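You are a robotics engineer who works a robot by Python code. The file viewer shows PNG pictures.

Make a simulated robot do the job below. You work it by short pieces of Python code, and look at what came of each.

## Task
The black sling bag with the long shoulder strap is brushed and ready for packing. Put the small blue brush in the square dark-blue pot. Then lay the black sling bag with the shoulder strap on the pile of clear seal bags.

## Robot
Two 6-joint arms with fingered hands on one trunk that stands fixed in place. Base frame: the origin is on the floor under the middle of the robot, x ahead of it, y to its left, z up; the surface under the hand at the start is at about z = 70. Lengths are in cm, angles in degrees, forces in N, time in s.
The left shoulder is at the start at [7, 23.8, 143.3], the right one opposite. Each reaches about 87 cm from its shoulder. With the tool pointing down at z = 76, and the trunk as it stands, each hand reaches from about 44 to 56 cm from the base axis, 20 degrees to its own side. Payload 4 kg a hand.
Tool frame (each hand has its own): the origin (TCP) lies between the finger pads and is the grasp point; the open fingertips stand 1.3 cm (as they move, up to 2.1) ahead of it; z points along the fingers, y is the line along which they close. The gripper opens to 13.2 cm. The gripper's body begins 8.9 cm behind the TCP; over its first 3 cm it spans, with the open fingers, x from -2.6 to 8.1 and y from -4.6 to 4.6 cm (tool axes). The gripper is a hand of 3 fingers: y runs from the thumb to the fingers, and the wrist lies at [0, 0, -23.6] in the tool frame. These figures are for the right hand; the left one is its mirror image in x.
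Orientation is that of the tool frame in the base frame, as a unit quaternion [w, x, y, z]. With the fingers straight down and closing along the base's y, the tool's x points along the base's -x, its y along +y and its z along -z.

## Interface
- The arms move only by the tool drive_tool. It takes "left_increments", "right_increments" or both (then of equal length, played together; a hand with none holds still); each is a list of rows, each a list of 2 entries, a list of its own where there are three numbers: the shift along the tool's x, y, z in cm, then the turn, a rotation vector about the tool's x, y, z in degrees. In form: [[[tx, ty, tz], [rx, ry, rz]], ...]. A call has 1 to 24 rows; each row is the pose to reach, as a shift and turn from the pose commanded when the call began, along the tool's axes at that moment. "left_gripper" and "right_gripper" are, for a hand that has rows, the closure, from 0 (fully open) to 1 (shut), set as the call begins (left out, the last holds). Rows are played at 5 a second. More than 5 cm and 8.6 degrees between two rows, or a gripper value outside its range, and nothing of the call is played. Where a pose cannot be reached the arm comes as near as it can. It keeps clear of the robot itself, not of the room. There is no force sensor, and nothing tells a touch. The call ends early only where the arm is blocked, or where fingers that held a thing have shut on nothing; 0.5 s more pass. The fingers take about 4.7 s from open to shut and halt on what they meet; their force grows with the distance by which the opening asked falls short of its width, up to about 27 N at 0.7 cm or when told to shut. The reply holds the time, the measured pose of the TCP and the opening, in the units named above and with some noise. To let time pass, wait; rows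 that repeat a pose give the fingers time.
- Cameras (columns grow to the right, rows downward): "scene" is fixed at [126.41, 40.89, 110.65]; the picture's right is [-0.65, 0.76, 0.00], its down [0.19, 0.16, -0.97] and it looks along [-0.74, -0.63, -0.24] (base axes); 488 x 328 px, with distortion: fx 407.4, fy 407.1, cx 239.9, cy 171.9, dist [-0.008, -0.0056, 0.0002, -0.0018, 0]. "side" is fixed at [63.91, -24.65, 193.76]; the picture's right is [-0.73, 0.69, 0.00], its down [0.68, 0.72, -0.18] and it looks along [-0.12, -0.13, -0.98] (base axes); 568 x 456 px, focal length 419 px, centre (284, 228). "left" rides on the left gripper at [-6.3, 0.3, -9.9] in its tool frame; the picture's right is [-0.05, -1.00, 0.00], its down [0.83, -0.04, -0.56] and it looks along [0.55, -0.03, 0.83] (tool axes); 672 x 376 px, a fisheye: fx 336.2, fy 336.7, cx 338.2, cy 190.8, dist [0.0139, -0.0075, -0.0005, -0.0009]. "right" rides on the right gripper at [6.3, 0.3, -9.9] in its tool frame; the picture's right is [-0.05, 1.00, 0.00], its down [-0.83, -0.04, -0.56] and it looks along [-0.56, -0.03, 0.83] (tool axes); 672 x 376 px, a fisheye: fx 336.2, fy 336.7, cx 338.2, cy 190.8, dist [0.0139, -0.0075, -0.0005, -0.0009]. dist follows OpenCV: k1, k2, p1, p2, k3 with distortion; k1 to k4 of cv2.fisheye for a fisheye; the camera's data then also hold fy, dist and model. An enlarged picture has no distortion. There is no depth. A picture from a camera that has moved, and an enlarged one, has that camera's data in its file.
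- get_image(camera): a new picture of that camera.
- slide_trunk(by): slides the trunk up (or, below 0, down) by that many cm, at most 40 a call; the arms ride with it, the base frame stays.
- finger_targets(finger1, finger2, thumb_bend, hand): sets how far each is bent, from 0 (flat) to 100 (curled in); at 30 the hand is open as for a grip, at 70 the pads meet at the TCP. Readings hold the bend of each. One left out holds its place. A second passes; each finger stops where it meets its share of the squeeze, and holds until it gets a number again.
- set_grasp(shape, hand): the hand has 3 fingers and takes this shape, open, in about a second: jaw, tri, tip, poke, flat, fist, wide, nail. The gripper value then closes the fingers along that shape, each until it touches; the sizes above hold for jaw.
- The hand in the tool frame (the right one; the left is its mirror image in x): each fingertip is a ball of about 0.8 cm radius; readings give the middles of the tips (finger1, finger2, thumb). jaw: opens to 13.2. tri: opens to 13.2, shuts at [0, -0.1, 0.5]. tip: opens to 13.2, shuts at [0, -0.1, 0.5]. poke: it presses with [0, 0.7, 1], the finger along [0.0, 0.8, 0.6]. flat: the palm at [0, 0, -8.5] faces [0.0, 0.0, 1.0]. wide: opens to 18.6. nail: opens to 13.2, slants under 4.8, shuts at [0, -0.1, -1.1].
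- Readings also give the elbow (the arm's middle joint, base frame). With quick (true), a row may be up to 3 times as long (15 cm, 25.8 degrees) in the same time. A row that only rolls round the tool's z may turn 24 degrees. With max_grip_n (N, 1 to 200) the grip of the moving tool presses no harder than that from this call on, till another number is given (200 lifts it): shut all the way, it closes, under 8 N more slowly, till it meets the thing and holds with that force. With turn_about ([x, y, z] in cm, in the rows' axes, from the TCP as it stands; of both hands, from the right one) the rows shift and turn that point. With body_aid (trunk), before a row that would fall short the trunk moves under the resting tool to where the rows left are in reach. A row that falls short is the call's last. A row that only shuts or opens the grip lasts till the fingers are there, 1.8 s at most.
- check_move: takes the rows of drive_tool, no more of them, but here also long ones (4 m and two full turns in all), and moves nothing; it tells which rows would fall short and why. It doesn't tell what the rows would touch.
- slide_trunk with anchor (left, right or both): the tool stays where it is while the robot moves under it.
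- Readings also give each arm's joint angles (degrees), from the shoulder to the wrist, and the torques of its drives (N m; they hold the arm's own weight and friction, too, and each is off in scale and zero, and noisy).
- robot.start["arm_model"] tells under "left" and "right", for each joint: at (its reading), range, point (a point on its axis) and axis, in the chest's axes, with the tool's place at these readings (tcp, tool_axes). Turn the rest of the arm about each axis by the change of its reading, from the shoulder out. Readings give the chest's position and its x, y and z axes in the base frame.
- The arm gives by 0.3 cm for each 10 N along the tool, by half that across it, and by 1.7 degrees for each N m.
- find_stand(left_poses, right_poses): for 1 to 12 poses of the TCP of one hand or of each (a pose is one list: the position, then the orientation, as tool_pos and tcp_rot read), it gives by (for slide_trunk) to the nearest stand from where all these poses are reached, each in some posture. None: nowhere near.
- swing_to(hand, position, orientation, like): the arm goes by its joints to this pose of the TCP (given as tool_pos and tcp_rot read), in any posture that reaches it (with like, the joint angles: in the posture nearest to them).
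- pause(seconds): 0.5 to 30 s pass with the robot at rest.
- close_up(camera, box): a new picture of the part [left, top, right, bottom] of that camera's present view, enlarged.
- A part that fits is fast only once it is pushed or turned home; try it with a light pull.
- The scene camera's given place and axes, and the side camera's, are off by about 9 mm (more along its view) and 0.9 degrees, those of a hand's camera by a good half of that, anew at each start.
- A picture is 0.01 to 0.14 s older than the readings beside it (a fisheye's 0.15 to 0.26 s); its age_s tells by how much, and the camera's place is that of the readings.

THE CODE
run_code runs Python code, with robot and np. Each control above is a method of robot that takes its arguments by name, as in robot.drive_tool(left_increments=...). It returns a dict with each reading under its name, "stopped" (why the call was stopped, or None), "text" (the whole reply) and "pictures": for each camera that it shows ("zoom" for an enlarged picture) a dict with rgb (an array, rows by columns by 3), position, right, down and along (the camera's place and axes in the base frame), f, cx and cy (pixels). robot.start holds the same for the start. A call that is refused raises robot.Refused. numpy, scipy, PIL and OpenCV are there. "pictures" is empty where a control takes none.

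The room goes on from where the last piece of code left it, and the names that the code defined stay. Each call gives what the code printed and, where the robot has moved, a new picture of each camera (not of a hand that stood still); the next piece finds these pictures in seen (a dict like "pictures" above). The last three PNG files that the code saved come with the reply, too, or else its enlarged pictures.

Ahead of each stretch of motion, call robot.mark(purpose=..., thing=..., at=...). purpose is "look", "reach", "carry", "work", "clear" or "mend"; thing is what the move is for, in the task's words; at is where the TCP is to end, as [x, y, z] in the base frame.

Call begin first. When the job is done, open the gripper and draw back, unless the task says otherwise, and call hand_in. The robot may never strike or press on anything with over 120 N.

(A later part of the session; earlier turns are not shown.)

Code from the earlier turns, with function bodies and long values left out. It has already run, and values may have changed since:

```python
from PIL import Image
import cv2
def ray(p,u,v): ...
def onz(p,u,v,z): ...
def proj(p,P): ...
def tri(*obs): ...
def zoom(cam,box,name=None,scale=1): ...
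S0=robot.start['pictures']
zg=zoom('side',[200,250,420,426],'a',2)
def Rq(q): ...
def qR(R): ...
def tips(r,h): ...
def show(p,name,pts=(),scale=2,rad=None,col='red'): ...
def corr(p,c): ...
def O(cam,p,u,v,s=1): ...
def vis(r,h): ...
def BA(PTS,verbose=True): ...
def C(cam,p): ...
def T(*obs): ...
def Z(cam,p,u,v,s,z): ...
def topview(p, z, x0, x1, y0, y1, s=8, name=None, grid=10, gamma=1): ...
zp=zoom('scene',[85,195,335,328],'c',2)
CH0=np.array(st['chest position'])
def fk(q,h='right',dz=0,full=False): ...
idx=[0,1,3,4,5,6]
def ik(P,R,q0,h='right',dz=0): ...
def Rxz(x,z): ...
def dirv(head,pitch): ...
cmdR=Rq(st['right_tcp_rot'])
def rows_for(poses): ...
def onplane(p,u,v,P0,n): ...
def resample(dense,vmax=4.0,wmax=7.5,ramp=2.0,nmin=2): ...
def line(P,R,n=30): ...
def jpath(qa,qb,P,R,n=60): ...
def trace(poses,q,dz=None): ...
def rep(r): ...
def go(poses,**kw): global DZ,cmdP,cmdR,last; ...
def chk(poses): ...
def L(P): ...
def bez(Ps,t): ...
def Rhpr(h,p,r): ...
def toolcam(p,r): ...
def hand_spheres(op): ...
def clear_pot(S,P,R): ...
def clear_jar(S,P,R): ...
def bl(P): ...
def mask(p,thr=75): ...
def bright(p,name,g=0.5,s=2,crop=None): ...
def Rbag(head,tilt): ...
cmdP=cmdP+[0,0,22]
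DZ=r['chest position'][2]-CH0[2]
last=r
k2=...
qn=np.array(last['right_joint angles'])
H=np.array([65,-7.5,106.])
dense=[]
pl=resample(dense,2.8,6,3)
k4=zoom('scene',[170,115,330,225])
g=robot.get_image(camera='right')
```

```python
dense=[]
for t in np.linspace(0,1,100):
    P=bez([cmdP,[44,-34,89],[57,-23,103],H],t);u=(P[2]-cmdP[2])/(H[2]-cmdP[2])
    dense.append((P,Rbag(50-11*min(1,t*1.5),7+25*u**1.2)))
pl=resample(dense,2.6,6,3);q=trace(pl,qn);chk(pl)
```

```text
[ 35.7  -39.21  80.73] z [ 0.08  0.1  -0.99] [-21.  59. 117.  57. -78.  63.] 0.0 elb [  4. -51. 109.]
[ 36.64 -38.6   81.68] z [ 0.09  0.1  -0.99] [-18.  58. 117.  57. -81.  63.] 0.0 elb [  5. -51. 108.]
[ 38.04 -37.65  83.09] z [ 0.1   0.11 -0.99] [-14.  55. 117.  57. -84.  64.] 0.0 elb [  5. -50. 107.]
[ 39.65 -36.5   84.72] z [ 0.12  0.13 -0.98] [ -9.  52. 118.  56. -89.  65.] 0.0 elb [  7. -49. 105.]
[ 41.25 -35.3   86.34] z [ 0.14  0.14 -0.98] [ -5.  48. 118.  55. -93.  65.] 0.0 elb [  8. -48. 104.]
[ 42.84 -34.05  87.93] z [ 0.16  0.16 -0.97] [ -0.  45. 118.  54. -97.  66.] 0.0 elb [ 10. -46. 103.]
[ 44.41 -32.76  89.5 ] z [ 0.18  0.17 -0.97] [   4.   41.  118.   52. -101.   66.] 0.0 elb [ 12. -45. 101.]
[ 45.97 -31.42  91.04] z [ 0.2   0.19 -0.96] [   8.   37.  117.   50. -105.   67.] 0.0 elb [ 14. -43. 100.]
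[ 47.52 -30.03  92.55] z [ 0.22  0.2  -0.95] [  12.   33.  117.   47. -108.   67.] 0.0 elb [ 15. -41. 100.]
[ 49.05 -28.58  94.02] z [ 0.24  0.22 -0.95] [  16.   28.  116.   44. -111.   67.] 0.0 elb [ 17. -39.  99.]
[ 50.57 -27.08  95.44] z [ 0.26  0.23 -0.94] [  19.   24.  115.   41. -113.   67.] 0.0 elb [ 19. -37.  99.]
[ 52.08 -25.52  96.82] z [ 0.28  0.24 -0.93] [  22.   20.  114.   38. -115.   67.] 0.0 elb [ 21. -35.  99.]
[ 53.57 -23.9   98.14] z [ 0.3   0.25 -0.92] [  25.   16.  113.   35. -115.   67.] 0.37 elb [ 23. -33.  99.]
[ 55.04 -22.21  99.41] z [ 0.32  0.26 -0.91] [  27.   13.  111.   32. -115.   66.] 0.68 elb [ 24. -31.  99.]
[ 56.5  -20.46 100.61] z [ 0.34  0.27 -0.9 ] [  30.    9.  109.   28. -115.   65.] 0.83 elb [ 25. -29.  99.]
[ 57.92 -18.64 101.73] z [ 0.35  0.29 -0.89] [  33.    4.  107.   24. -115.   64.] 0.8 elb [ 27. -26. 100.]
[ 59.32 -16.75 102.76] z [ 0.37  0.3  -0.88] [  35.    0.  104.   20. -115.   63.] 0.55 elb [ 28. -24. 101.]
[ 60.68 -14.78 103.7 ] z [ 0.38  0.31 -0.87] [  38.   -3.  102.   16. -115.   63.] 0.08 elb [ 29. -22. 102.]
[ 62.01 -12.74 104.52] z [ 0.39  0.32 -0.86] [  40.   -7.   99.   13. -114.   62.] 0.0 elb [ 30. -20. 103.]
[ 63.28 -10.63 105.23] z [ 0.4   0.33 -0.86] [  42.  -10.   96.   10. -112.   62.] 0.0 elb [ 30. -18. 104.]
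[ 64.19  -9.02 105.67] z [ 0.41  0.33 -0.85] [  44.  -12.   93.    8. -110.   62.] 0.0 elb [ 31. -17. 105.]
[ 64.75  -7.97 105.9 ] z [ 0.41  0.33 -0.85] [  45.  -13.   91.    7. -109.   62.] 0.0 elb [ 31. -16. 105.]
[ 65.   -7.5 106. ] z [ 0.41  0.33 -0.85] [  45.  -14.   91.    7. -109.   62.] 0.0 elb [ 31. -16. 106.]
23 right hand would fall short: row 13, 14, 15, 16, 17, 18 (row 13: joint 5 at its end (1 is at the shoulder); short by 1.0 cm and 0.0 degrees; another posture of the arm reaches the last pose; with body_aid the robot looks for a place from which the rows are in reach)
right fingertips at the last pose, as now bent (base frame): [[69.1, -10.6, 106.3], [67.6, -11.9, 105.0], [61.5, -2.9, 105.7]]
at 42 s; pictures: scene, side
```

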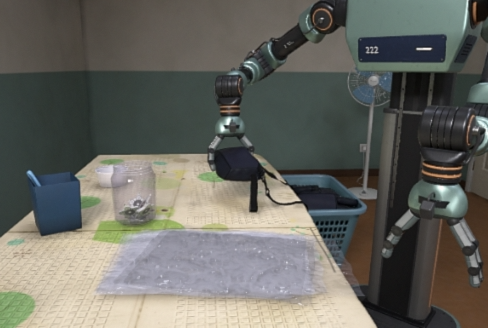

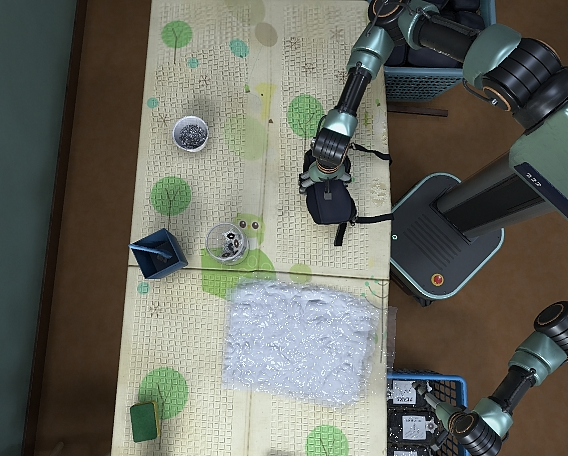

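```python
H=np.array([65.5,-7.5,105.])
dense=[]
for t in np.linspace(0,1,100):
    P=bez([cmdP,[44,-34,88.5],[57,-23,101],H],t);u=(P[2]-cmdP[2])/(H[2]-cmdP[2])
    dense.append((P,Rbag(50-11*min(1,t*1.5),7+24*max(u,0)**0.9)))
pl=resample(dense,2.6,6,3)
c=robot.check_move(right_increments=rows_for(pl));print(len(pl),c['text'])
if 'every row' in c['text']:
    robot.mark(purpose='carry',thing='black sling bag',at=[71.0,-16.0,72.5])
    r=go(pl,right_gripper=0.44)
    k4=zoom('scene',[200,20,440,320]);bright(k4,'a',0.7,2)
    ks2=zoom('side',[230,210,430,420],'b',2)
```

```text
23 every row is in reach
right fingertips at the last pose, as now bent (base frame): [[69.6, -10.6, 105.3], [68.1, -12.0, 104.0], [62.0, -2.9, 104.7]]
t 47.1 stopped None pos [65.15, -7.24, 105.08] rot [-0.089, 0.909, 0.319, 0.252] w 9.11 bend [43.0, 42.0, 43.0] tips [[1.18, 5.33, 0.53], [-1.23, 5.43, 0.52], [-0.01, -5.4, 0.38]] q [44.6, -14.7, 0.0, 90.2, 5.2, -108.5, 62.0] tq [15.81, -3.32, -0.29, 4.89, 0.22, 0.49, 0.0] chest [0.38, 0.08, 125.3] left [54.45, 23.76, 76.65]
err [-0.35  0.26  0.08] [ 0.05  0.03 -0.31]
at 48 s; pictures: scene, right, side, a.png, b.png
```

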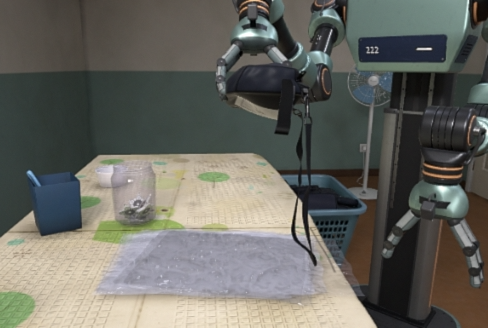

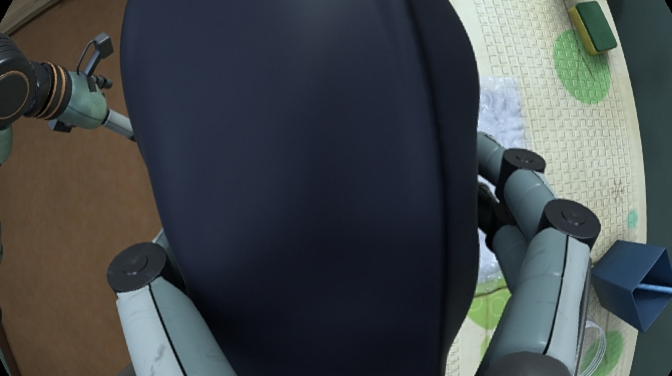

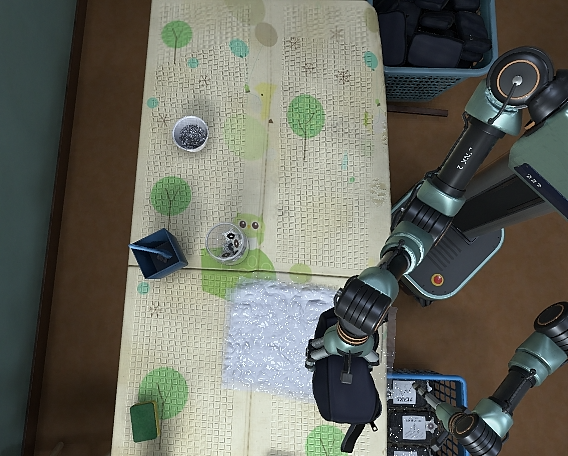

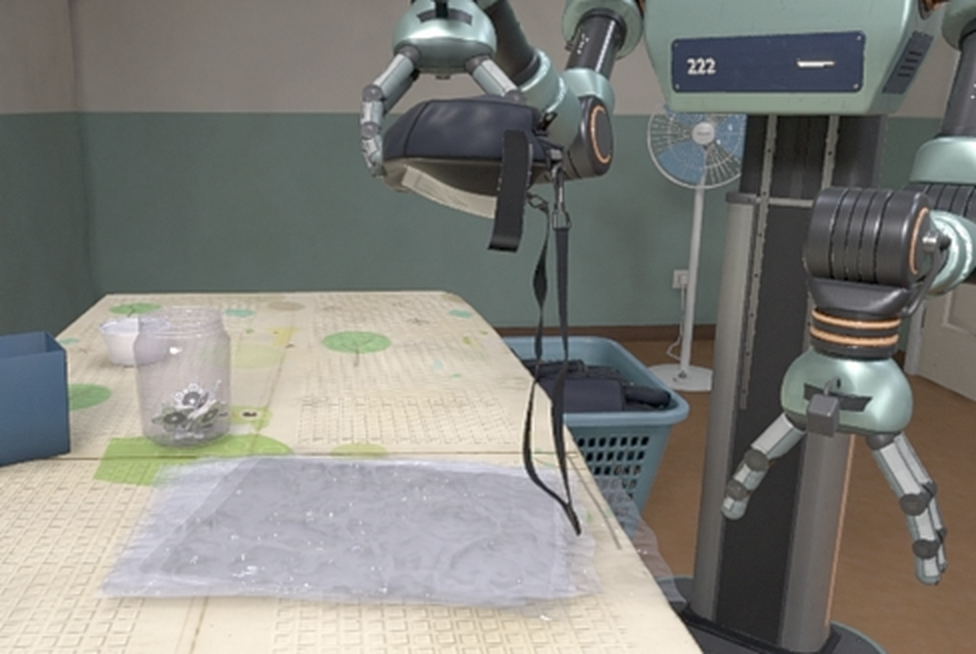

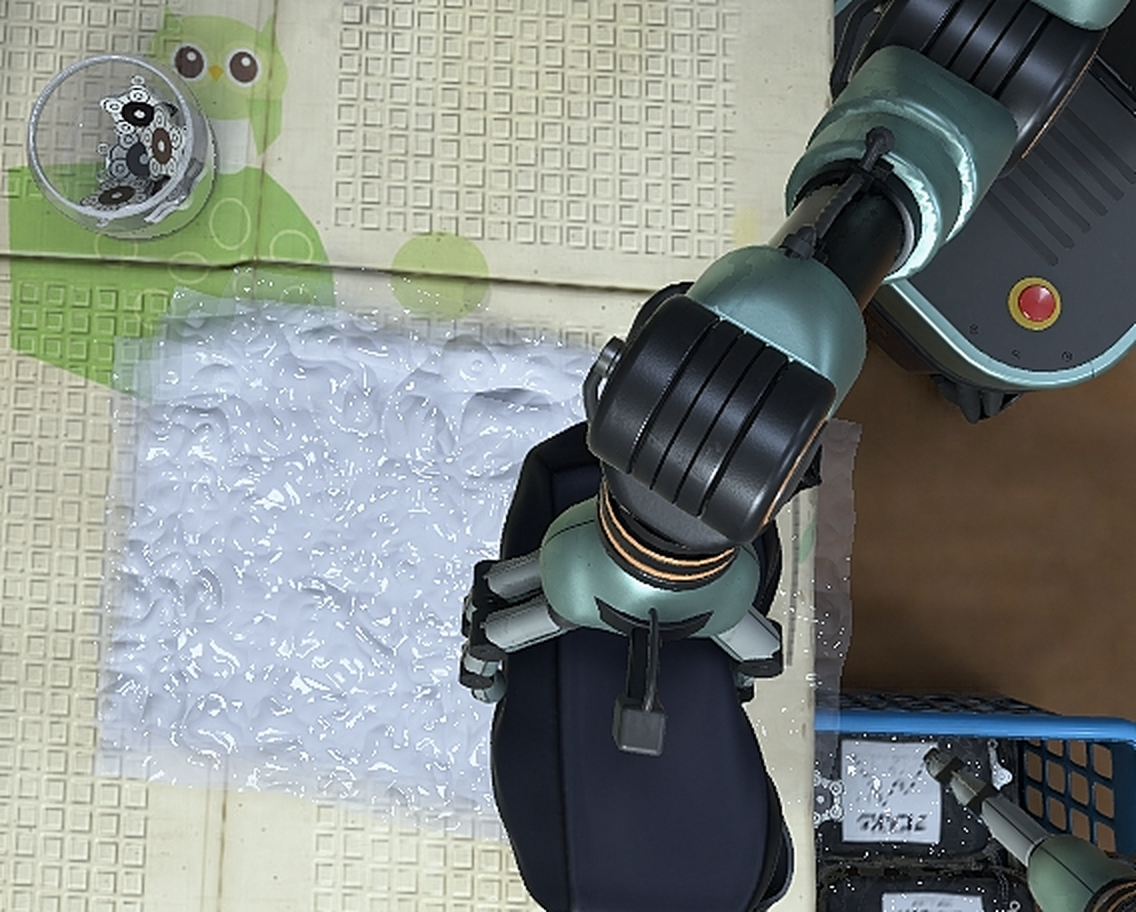

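```python
k5=zoom('scene',[205,40,345,135]);bright(k5,'a',0.6,2)
def patch(p,z,c,hw=6,s=5):
    xs=np.arange(c[0]+hw,c[0]-hw,-1/s);ys=np.arange(c[1]+hw,c[1]-hw,-1/s);X,Y=np.meshgrid(xs,ys,indexing='ij')
    uv=proj(p,np.stack([X.ravel(),Y.ravel(),np.full(X.size,z)],1)).reshape(*X.shape,2).astype(np.float32)-0.5
    im=cv2.remap(p['g'],uv[...,0],uv[...,1],cv2.INTER_LINEAR)
    im=cv2.GaussianBlur(im,(0,0),1.5)-cv2.GaussianBlur(im,(0,0),8);return (im-im.mean())/im.std()
def prep(c,p,k):
    q=C(c,p);g=cv2.cvtColor(p['rgb'],cv2.COLOR_RGB2GRAY);q['g']=cv2.morphologyEx(g,cv2.MORPH_OPEN,np.ones((k,k),np.uint8)).astype(np.float32);return q
pa,pb_,pc=prep('side',zg,5),prep('scene',zp,3),prep('left',S0['left'],2)
zs_=np.arange(69.5,74,0.1)
for c_ in ([70,-13],[64,-5],[75,-20],[61,-14],[67,-22],[57,-8]):
    for nm,o in (('scene',pb_),('left',pc)):
        sc=[(patch(pa,z,c_)*patch(o,z,c_)).mean() for z in zs_];print(c_,nm,round(zs_[np.argmax(sc)],1),round(max(sc),2))
print('strap tip on 71',Z('scene',k4,579,533,2,71))
```

```text
[70, -13] scene 71.9 0.6
[70, -13] left 69.5 0.06
[64, -5] scene 72.0 0.54
[64, -5] left 72.5 0.03
[75, -20] scene 71.9 0.56
[75, -20] left 71.7 0.06
[61, -14] scene 71.4 0.57
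[61, -14] left 71.9 0.74
[67, -22] scene 71.8 0.51
[67, -22] left 69.9 0.09
[57, -8] scene 72.0 0.31
[57, -8] left 72.2 0.78
strap tip on 71 [58.01  3.86 71.  ]
at 48 s; pictures: a.png
```

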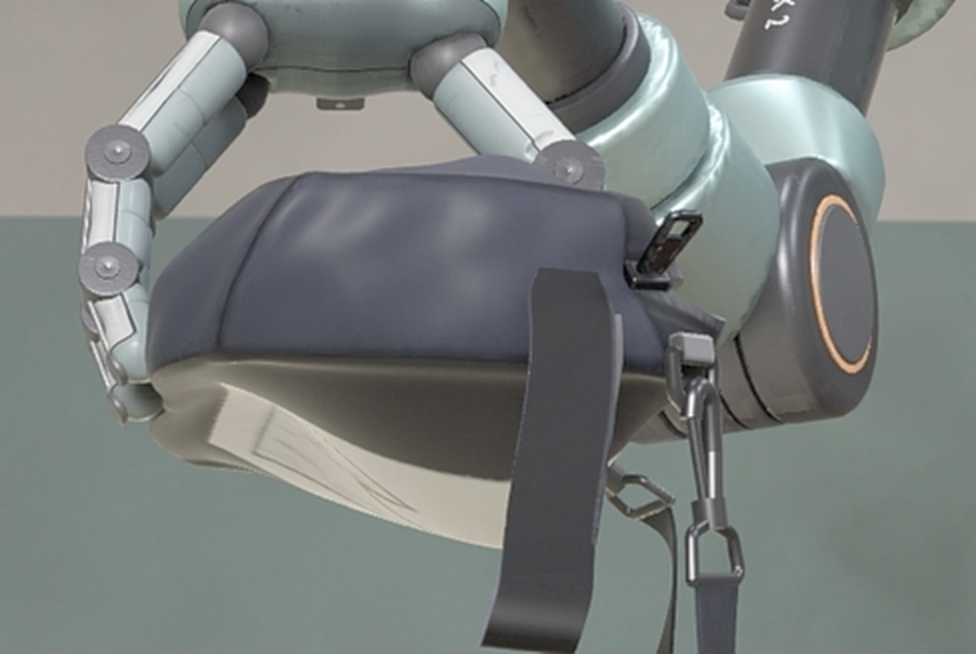

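```python
Pf=np.array([72.0,-17.3,74.3]);Rf=Rbag(37,12)
P1=np.array([69.5,-14.0,96.5]);R1=Rbag(37,17)
pl=resample(line(P1,R1),2.0,4,2)
print(ik(Pf,Rf,[59,-4,0,34,5,-83,54],dz=-33))
c=robot.check_move(right_increments=rows_for(pl+[(Pf+[0,0,15],Rf)]));print(len(pl),c['text'])
if 'every row' in c['text']:
    robot.mark(purpose='carry',thing='black sling bag',at=L(Pf))
    r=go(pl)
    if not r['stopped']:
        r=robot.slide_trunk(by=-15);last=r;rep(r);cmdP=cmdP+[0,0,-15];DZ=r['chest position'][2]-CH0[2]
    k4=zoom('scene',[110,130,370,315]);bright(k4,'a',0.7,2)
    ks2=zoom('side',[210,250,420,420],'b',2)
```

```text
(array([ 60.92,  -3.37,   0.  ,  34.53,   5.09, -85.55,  55.86]), 6.7745076210258445e-12)
8 every row is in reach
right fingertips at the last pose, as now bent (base frame): [[76.0, -20.5, 89.0], [74.2, -22.0, 88.6], [68.6, -12.7, 89.0]]
t 49.8 stopped None pos [69.3, -13.79, 96.46] rot [-0.046, 0.938, 0.313, 0.142] w 9.17 bend [43.0, 42.0, 43.0] tips [[1.18, 5.33, 0.53], [-1.23, 5.43, 0.52], [-0.01, -5.4, 0.38]] q [51.8, -6.9, 0.0, 64.5, 4.8, -101.7, 59.4] tq [18.26, -1.19, -0.5, 5.95, 0.21, 0.38, 0.03] chest [0.4, 0.07, 125.3] left [54.45, 23.75, 76.66]
err [-0.2   0.21 -0.04] [-0.02 -0.22 -0.12]
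t 52.2 stopped None pos [69.24, -13.83, 81.56] rot [-0.046, 0.938, 0.313, 0.143] w 9.17 bend [43.0, 42.0, 43.0] tips [[1.18, 5.33, 0.53], [-1.23, 5.43, 0.52], [-0.01, -5.4, 0.38]] q [51.8, -6.9, 0.0, 64.6, 4.8, -101.7, 59.4] tq [17.78, -1.78, -0.31, 5.36, 0.17, 0.41, 0.03] chest [0.43, 0.09, 110.27] left [54.39, 23.79, 61.72]
at 53 s; pictures: scene, right, left, side, a.png, b.png
```

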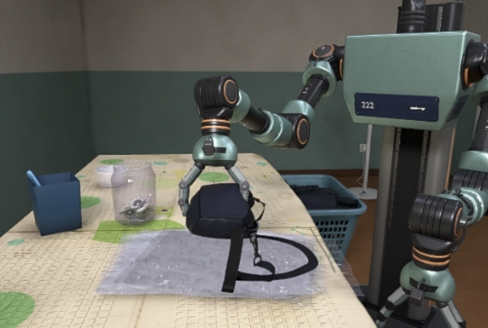

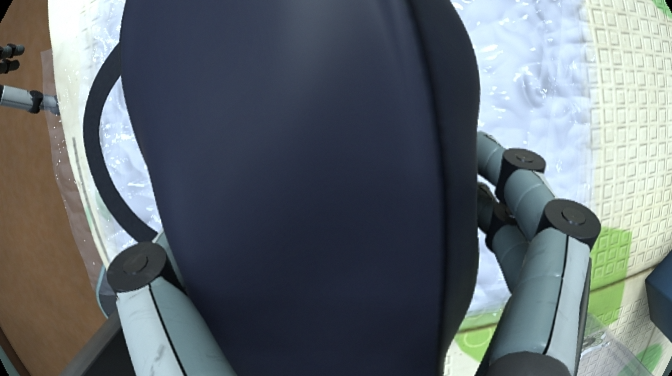

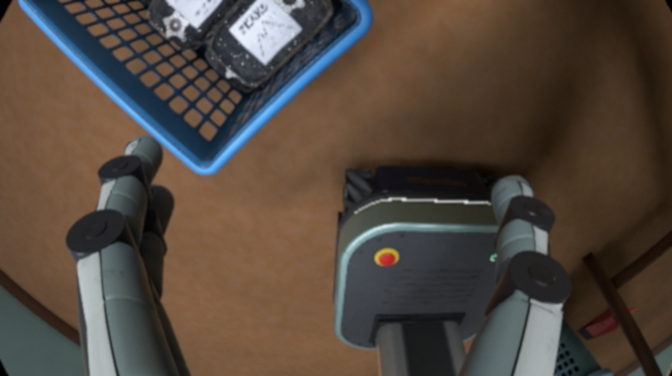

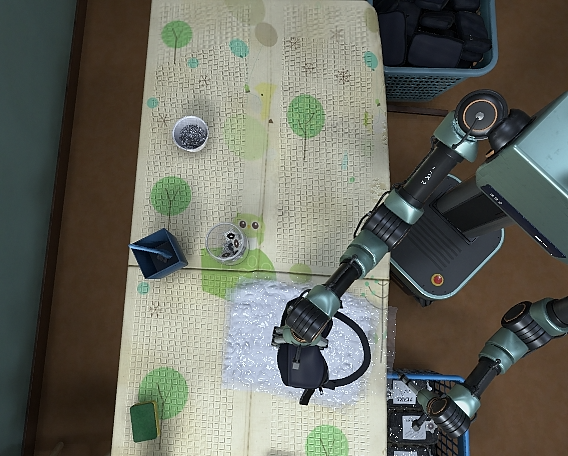

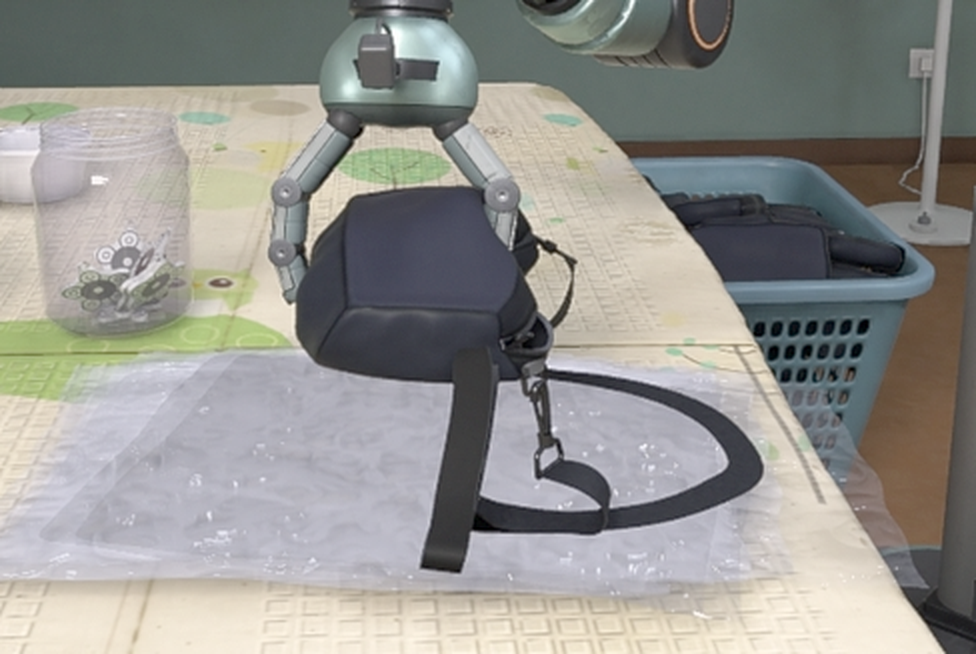

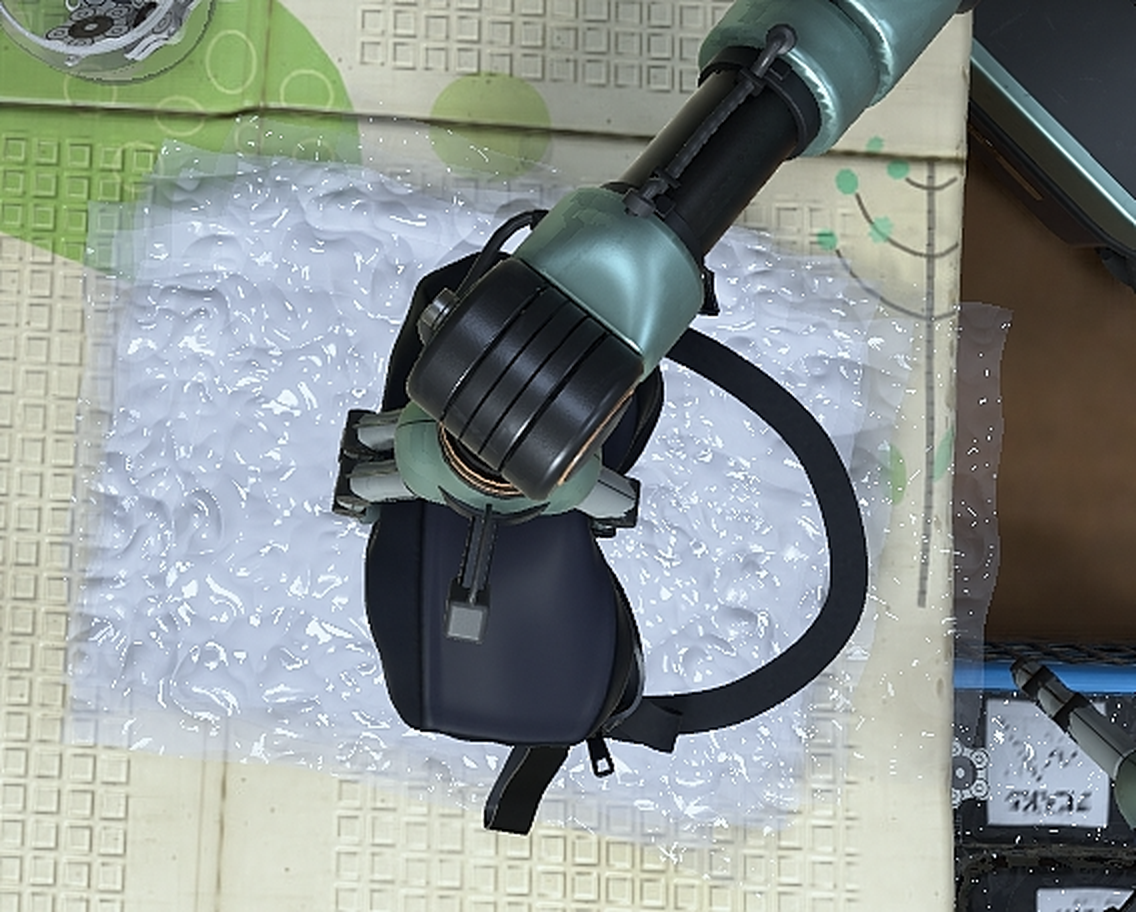

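```python
f_,e1=T(O('scene',k4,347,310,2),O('side',ks2,423,724,2));b_,e2=T(O('scene',k4,352,198,2),O('side',ks2,440,285,2))
print(f_,e1,b_,e2,np.degrees(np.arctan2(f_[2]-b_[2],np.linalg.norm((f_-b_)[:2]))),np.degrees(np.arctan2((f_-b_)[1],(f_-b_)[0])))
print('zip',T(O('scene',k4,498,315,2),O('side',ks2,585,730,2)))
for uv in [(160,215),(885,290),(820,790),(125,675)]: print('pile',Z('side',zg,*uv,2,71.5))
print('underside front',onplane(C('scene',k4),440/2,380/2,f_-dirv(37,0)*1.0,dirv(37,0)),onplane(C('scene',k4),330/2,368/2,f_-dirv(37,0)*1.0,dirv(37,0)))
```

```text
[78.22 -8.44 83.84] [0.04, 0.04] [ 63.78 -22.6   83.65] [0.15, 0.15] 0.5349978918195845 44.430172263741895
zip (array([72.95, -2.99, 83.43]), [0.06, 0.06])
pile [ 73.99 -36.7   71.5 ]
pile [47.48 -5.89 71.5 ]
pile [68.8  10.24 71.5 ]
pile [ 91.95 -19.76  71.5 ]
underside front [74.7  -5.43 79.77] [78.11 -9.95 80.26]
at 53 s; pictures: none, as the robot has not moved
```

```python
Pf=np.array([73.0,-17.4,74.0]);Rf=Rbag(37,16.5)
pl=resample(line(Pf,Rf),1.6,4,2)
print(ik(Pf,Rf,last['right_joint angles'],dz=DZ))
c=robot.check_move(right_increments=rows_for(pl));print(len(pl),c['text'])
if 'every row' in c['text']:
    robot.mark(purpose='carry',thing='black sling bag',at=L(Pf))
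    r=go(pl)
    k4=zoom('scene',[95,150,345,320]);bright(k4,'a',0.7,2)
    ks2=zoom('side',[210,250,420,420],'b',2)
```

```text
(array([ 58.86,  -2.27,   0.  ,  37.19,   8.32, -82.56,  54.71]), 1.9363739099773124e-12)
8 every row is in reach
right fingertips at the last pose, as now bent (base frame): [[77.1, -20.6, 73.8], [75.3, -22.1, 73.2], [69.7, -12.8, 73.7]]
t 55.0 stopped None pos [72.86, -17.2, 74.18] rot [-0.045, 0.938, 0.315, 0.135] w 9.18 bend [42.0, 42.0, 42.0] tips [[1.26, 5.41, 0.52], [-1.23, 5.43, 0.52], [0.04, -5.5, 0.39]] q [56.9, -2.6, 0.0, 41.4, 8.0, -84.6, 55.1] tq [18.0, 0.54, -0.61, 5.27, -0.05, 0.34, -0.04] chest [0.42, 0.08, 110.28] left [54.43, 23.84, 61.6]
err [-0.14  0.2   0.18] [-0.11  0.08  0.12]
at 55 s; pictures: scene, right, side, a.png, b.png
```

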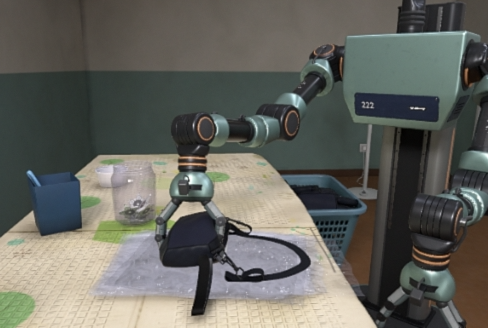

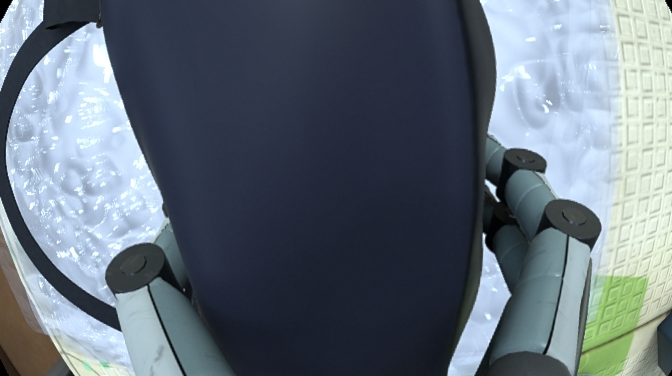

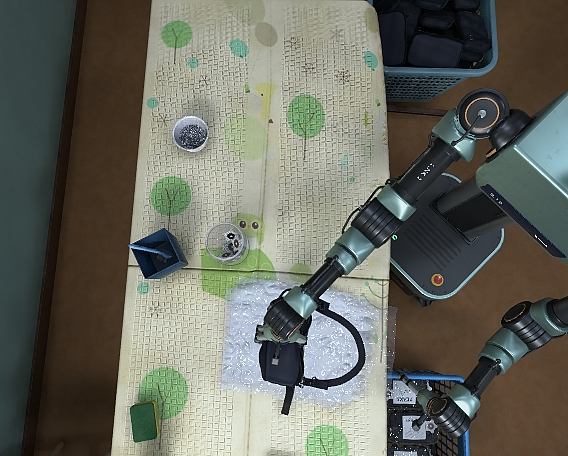

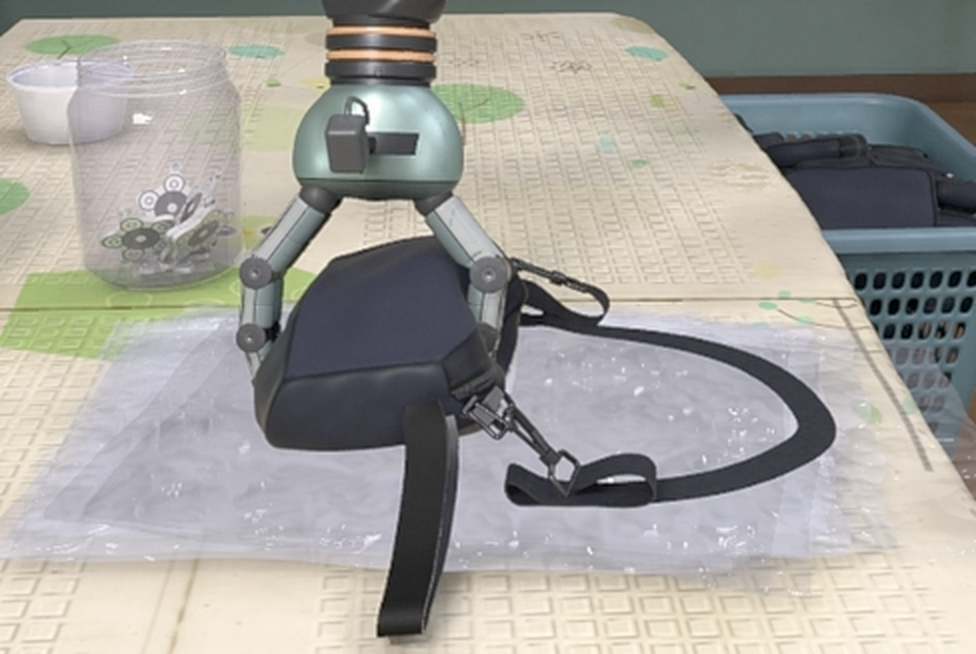

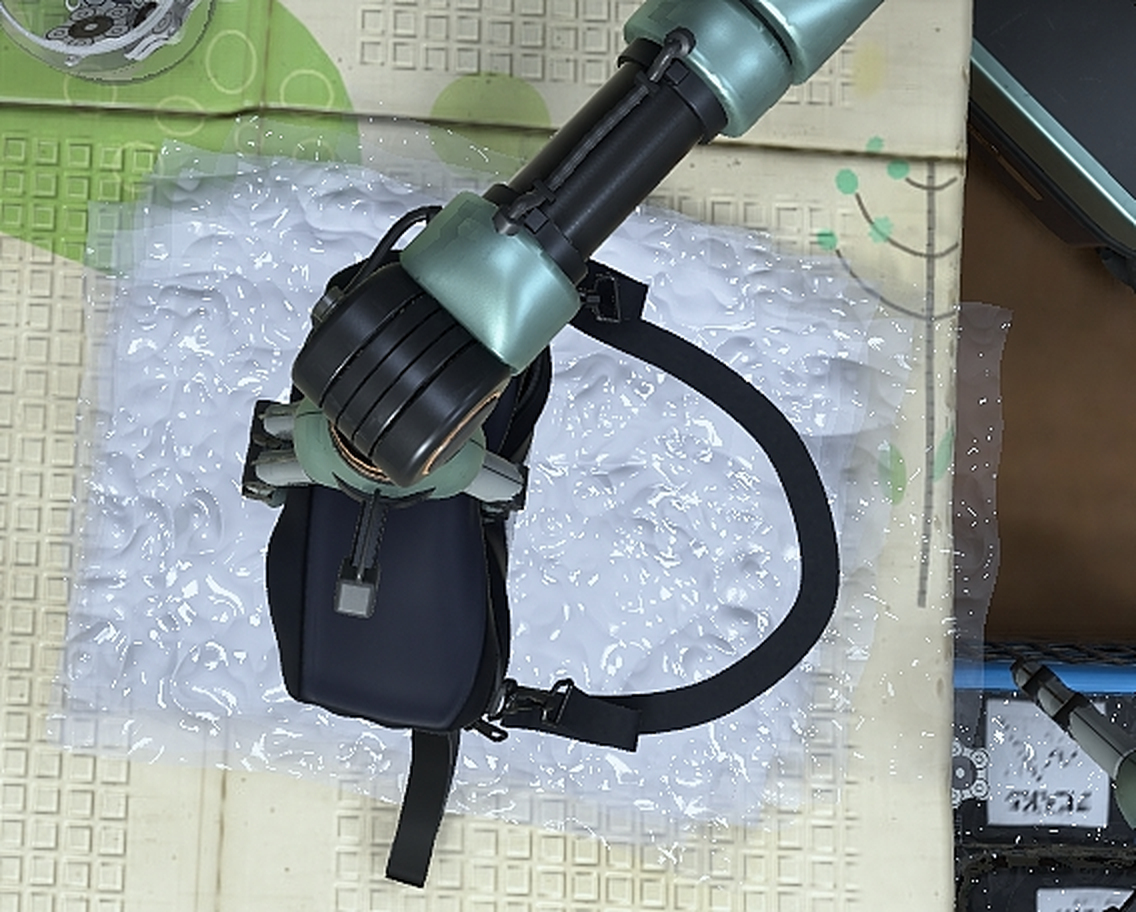

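```python
robot.mark(purpose='clear',thing='black sling bag',at=L(cmdP+[0,0,0.4]))
P0=cmdP.copy()
r=go([(P0+[0,0,0.04*i],cmdR) for i in range(1,11)],right_gripper=0.0)
k4=zoom('scene',[95,150,345,320]);bright(k4,'a',0.7,2)
ks2=zoom('side',[210,250,420,420],'b',2)
```

```text
t 58.1 stopped None pos [72.81, -17.29, 74.38] rot [-0.045, 0.938, 0.315, 0.135] w 18.49 bend [2.0, 3.0, 0.0] tips [[1.25, 10.14, -1.33], [-1.13, 10.0, -1.21], [-0.01, -10.12, -1.53]] q [57.0, -2.5, 0.0, 41.7, 8.0, -85.0, 55.1] tq [18.96, -0.9, -0.26, 5.54, 0.1, 0.24, 0.09] chest [0.46, 0.08, 110.27] left [54.45, 23.84, 61.59]
err [-0.19  0.11 -0.02] [-0.11  0.08  0.12]
at 58 s; pictures: scene, right, side, a.png, b.png
```

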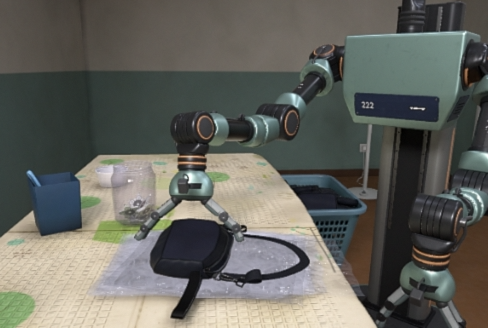

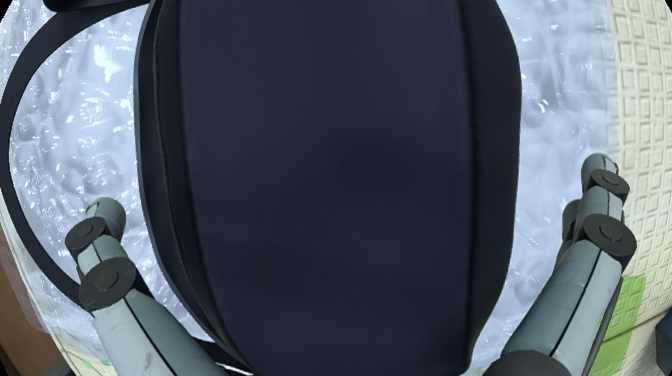

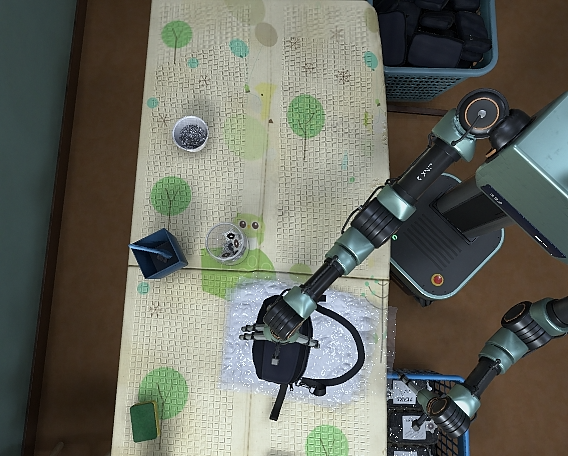

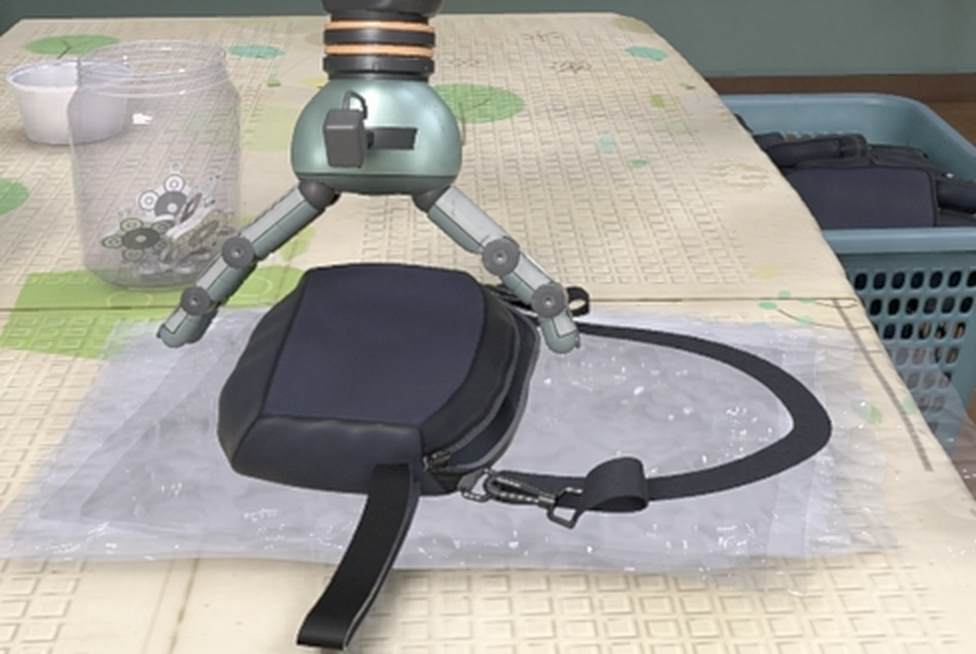

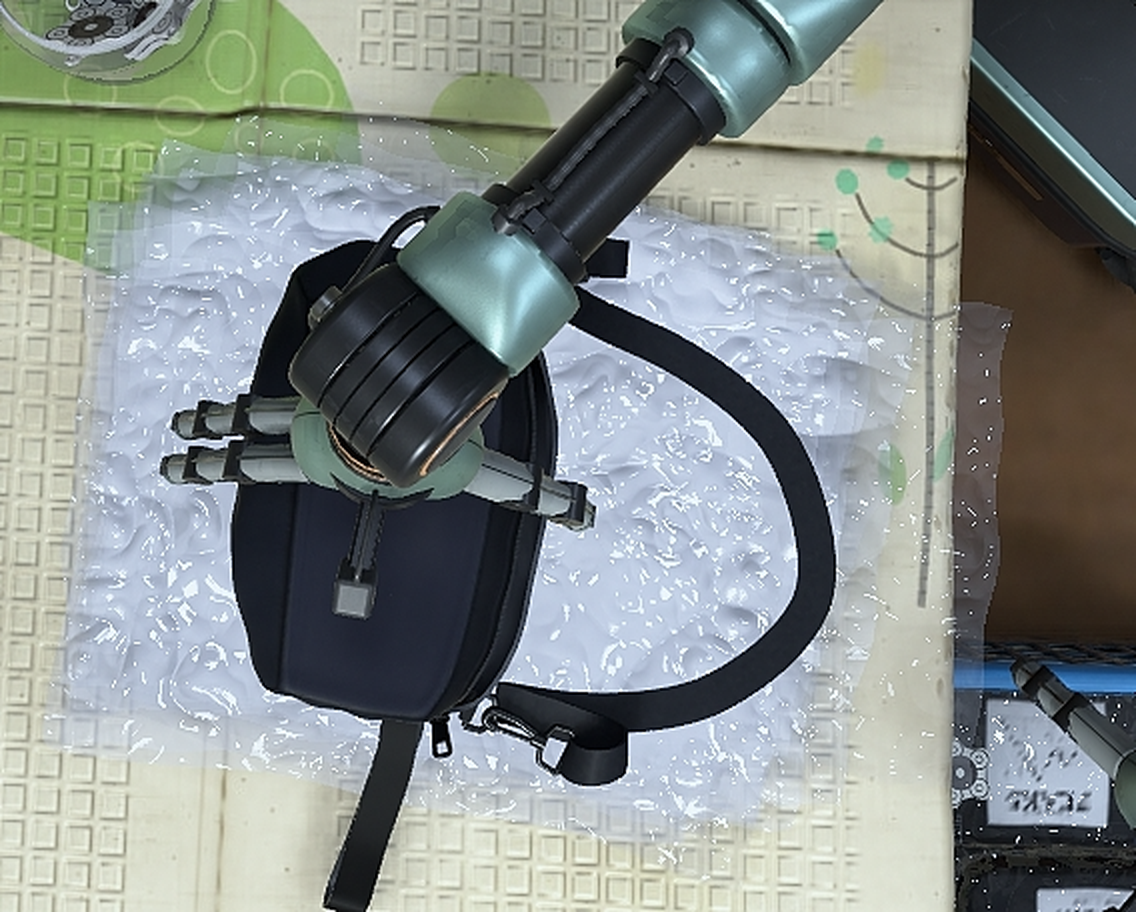

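```python
robot.mark(purpose='clear',thing='black sling bag',at=L(cmdP+[0,0,20]))
r=robot.slide_trunk(by=20);last=r;rep(r);cmdP=cmdP+[0,0,20]
k4=zoom('scene',[15,130,345,328]);bright(k4,'a',0.8,2)
kp=zoom('side',[115,205,265,305],'b',2)
fin=robot.get_image(camera='side')['pictures']['side']
d=np.abs(fin['rgb'].astype(int)-S0['side']['rgb'].astype(int)).max(2)
Image.fromarray(np.clip(d*3,0,255).astype(np.uint8)).resize((1136,912)).save('c.png')
```

```text
t 61.2 stopped None pos [72.79, -17.2, 94.32] rot [-0.045, 0.938, 0.315, 0.135] w 18.49 bend [2.0, 3.0, 0.0] tips [[1.25, 10.14, -1.33], [-1.13, 10.0, -1.21], [-0.01, -10.12, -1.53]] q [57.1, -2.5, 0.0, 41.7, 8.0, -85.0, 55.1] tq [19.4, -0.74, -0.18, 5.89, 0.13, 0.19, 0.06] chest [0.49, 0.01, 130.26] left [54.39, 23.87, 81.46]
at 61 s; pictures: scene, right, left, side, a.png, b.png, c.png
```

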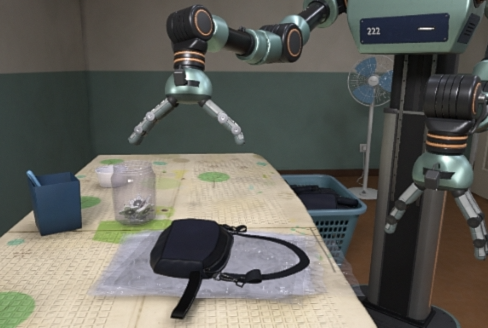

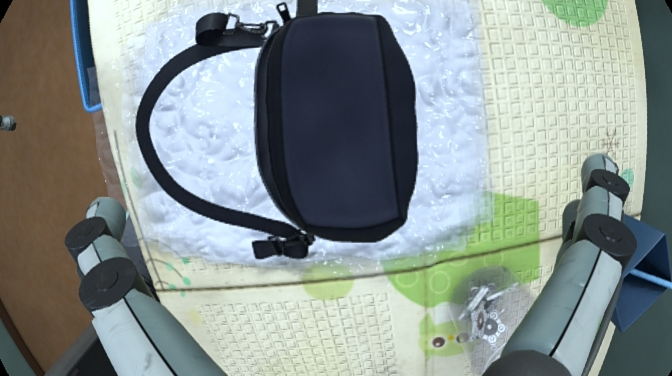

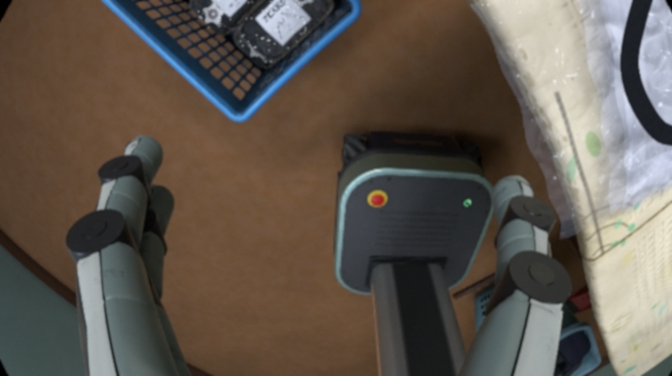

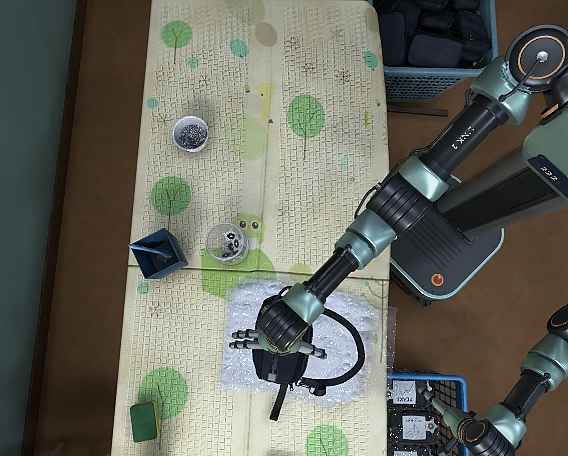

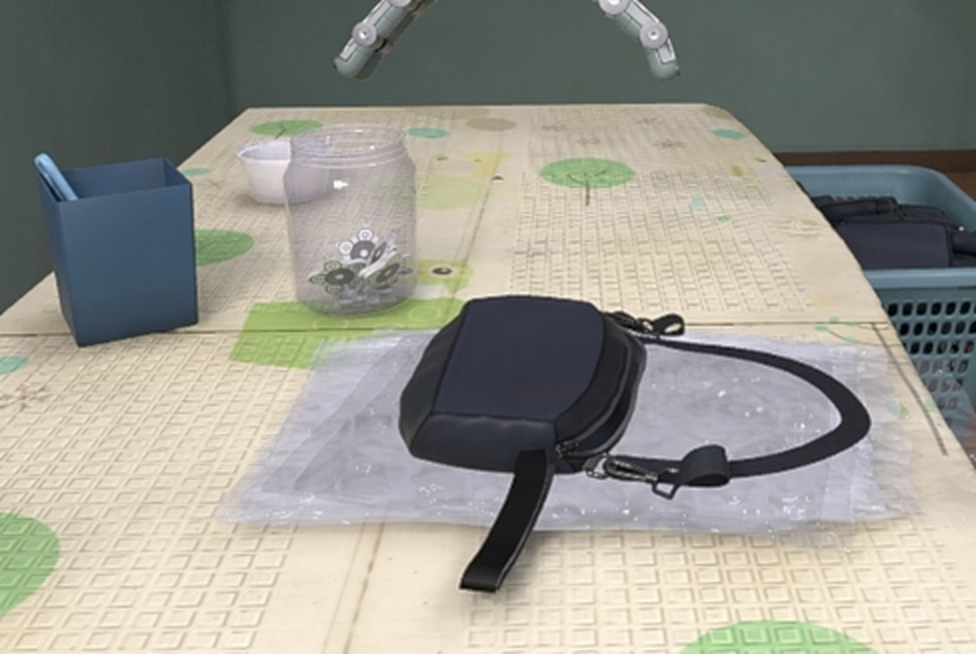

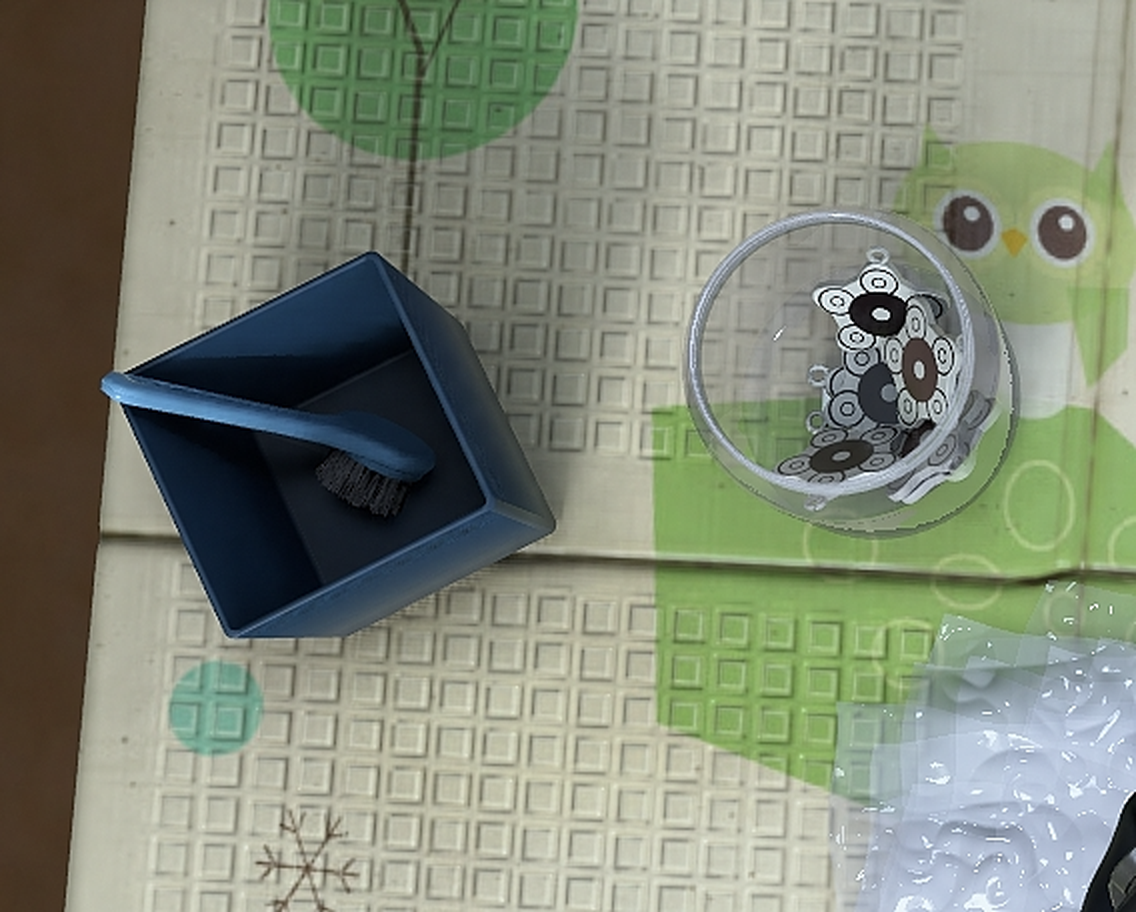

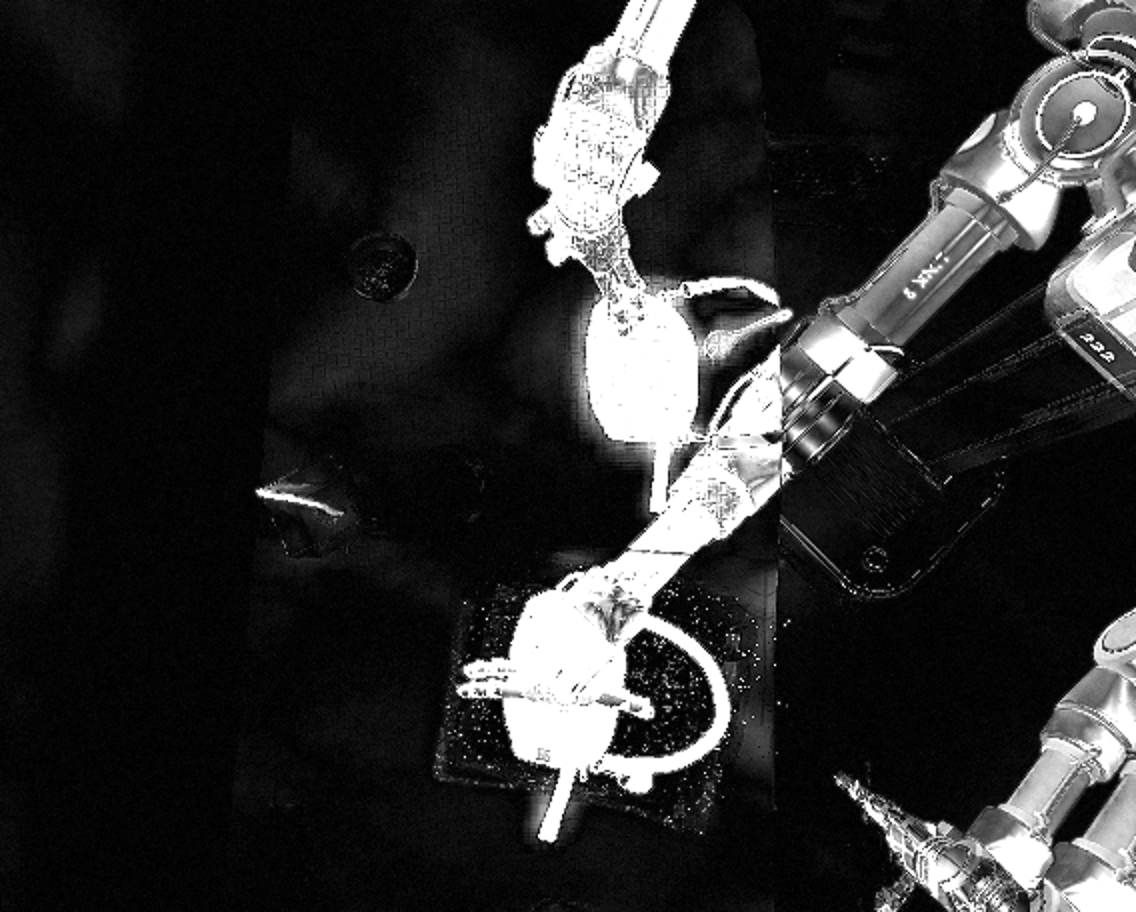

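Request:
hand_in()

```text
Handed in.
```

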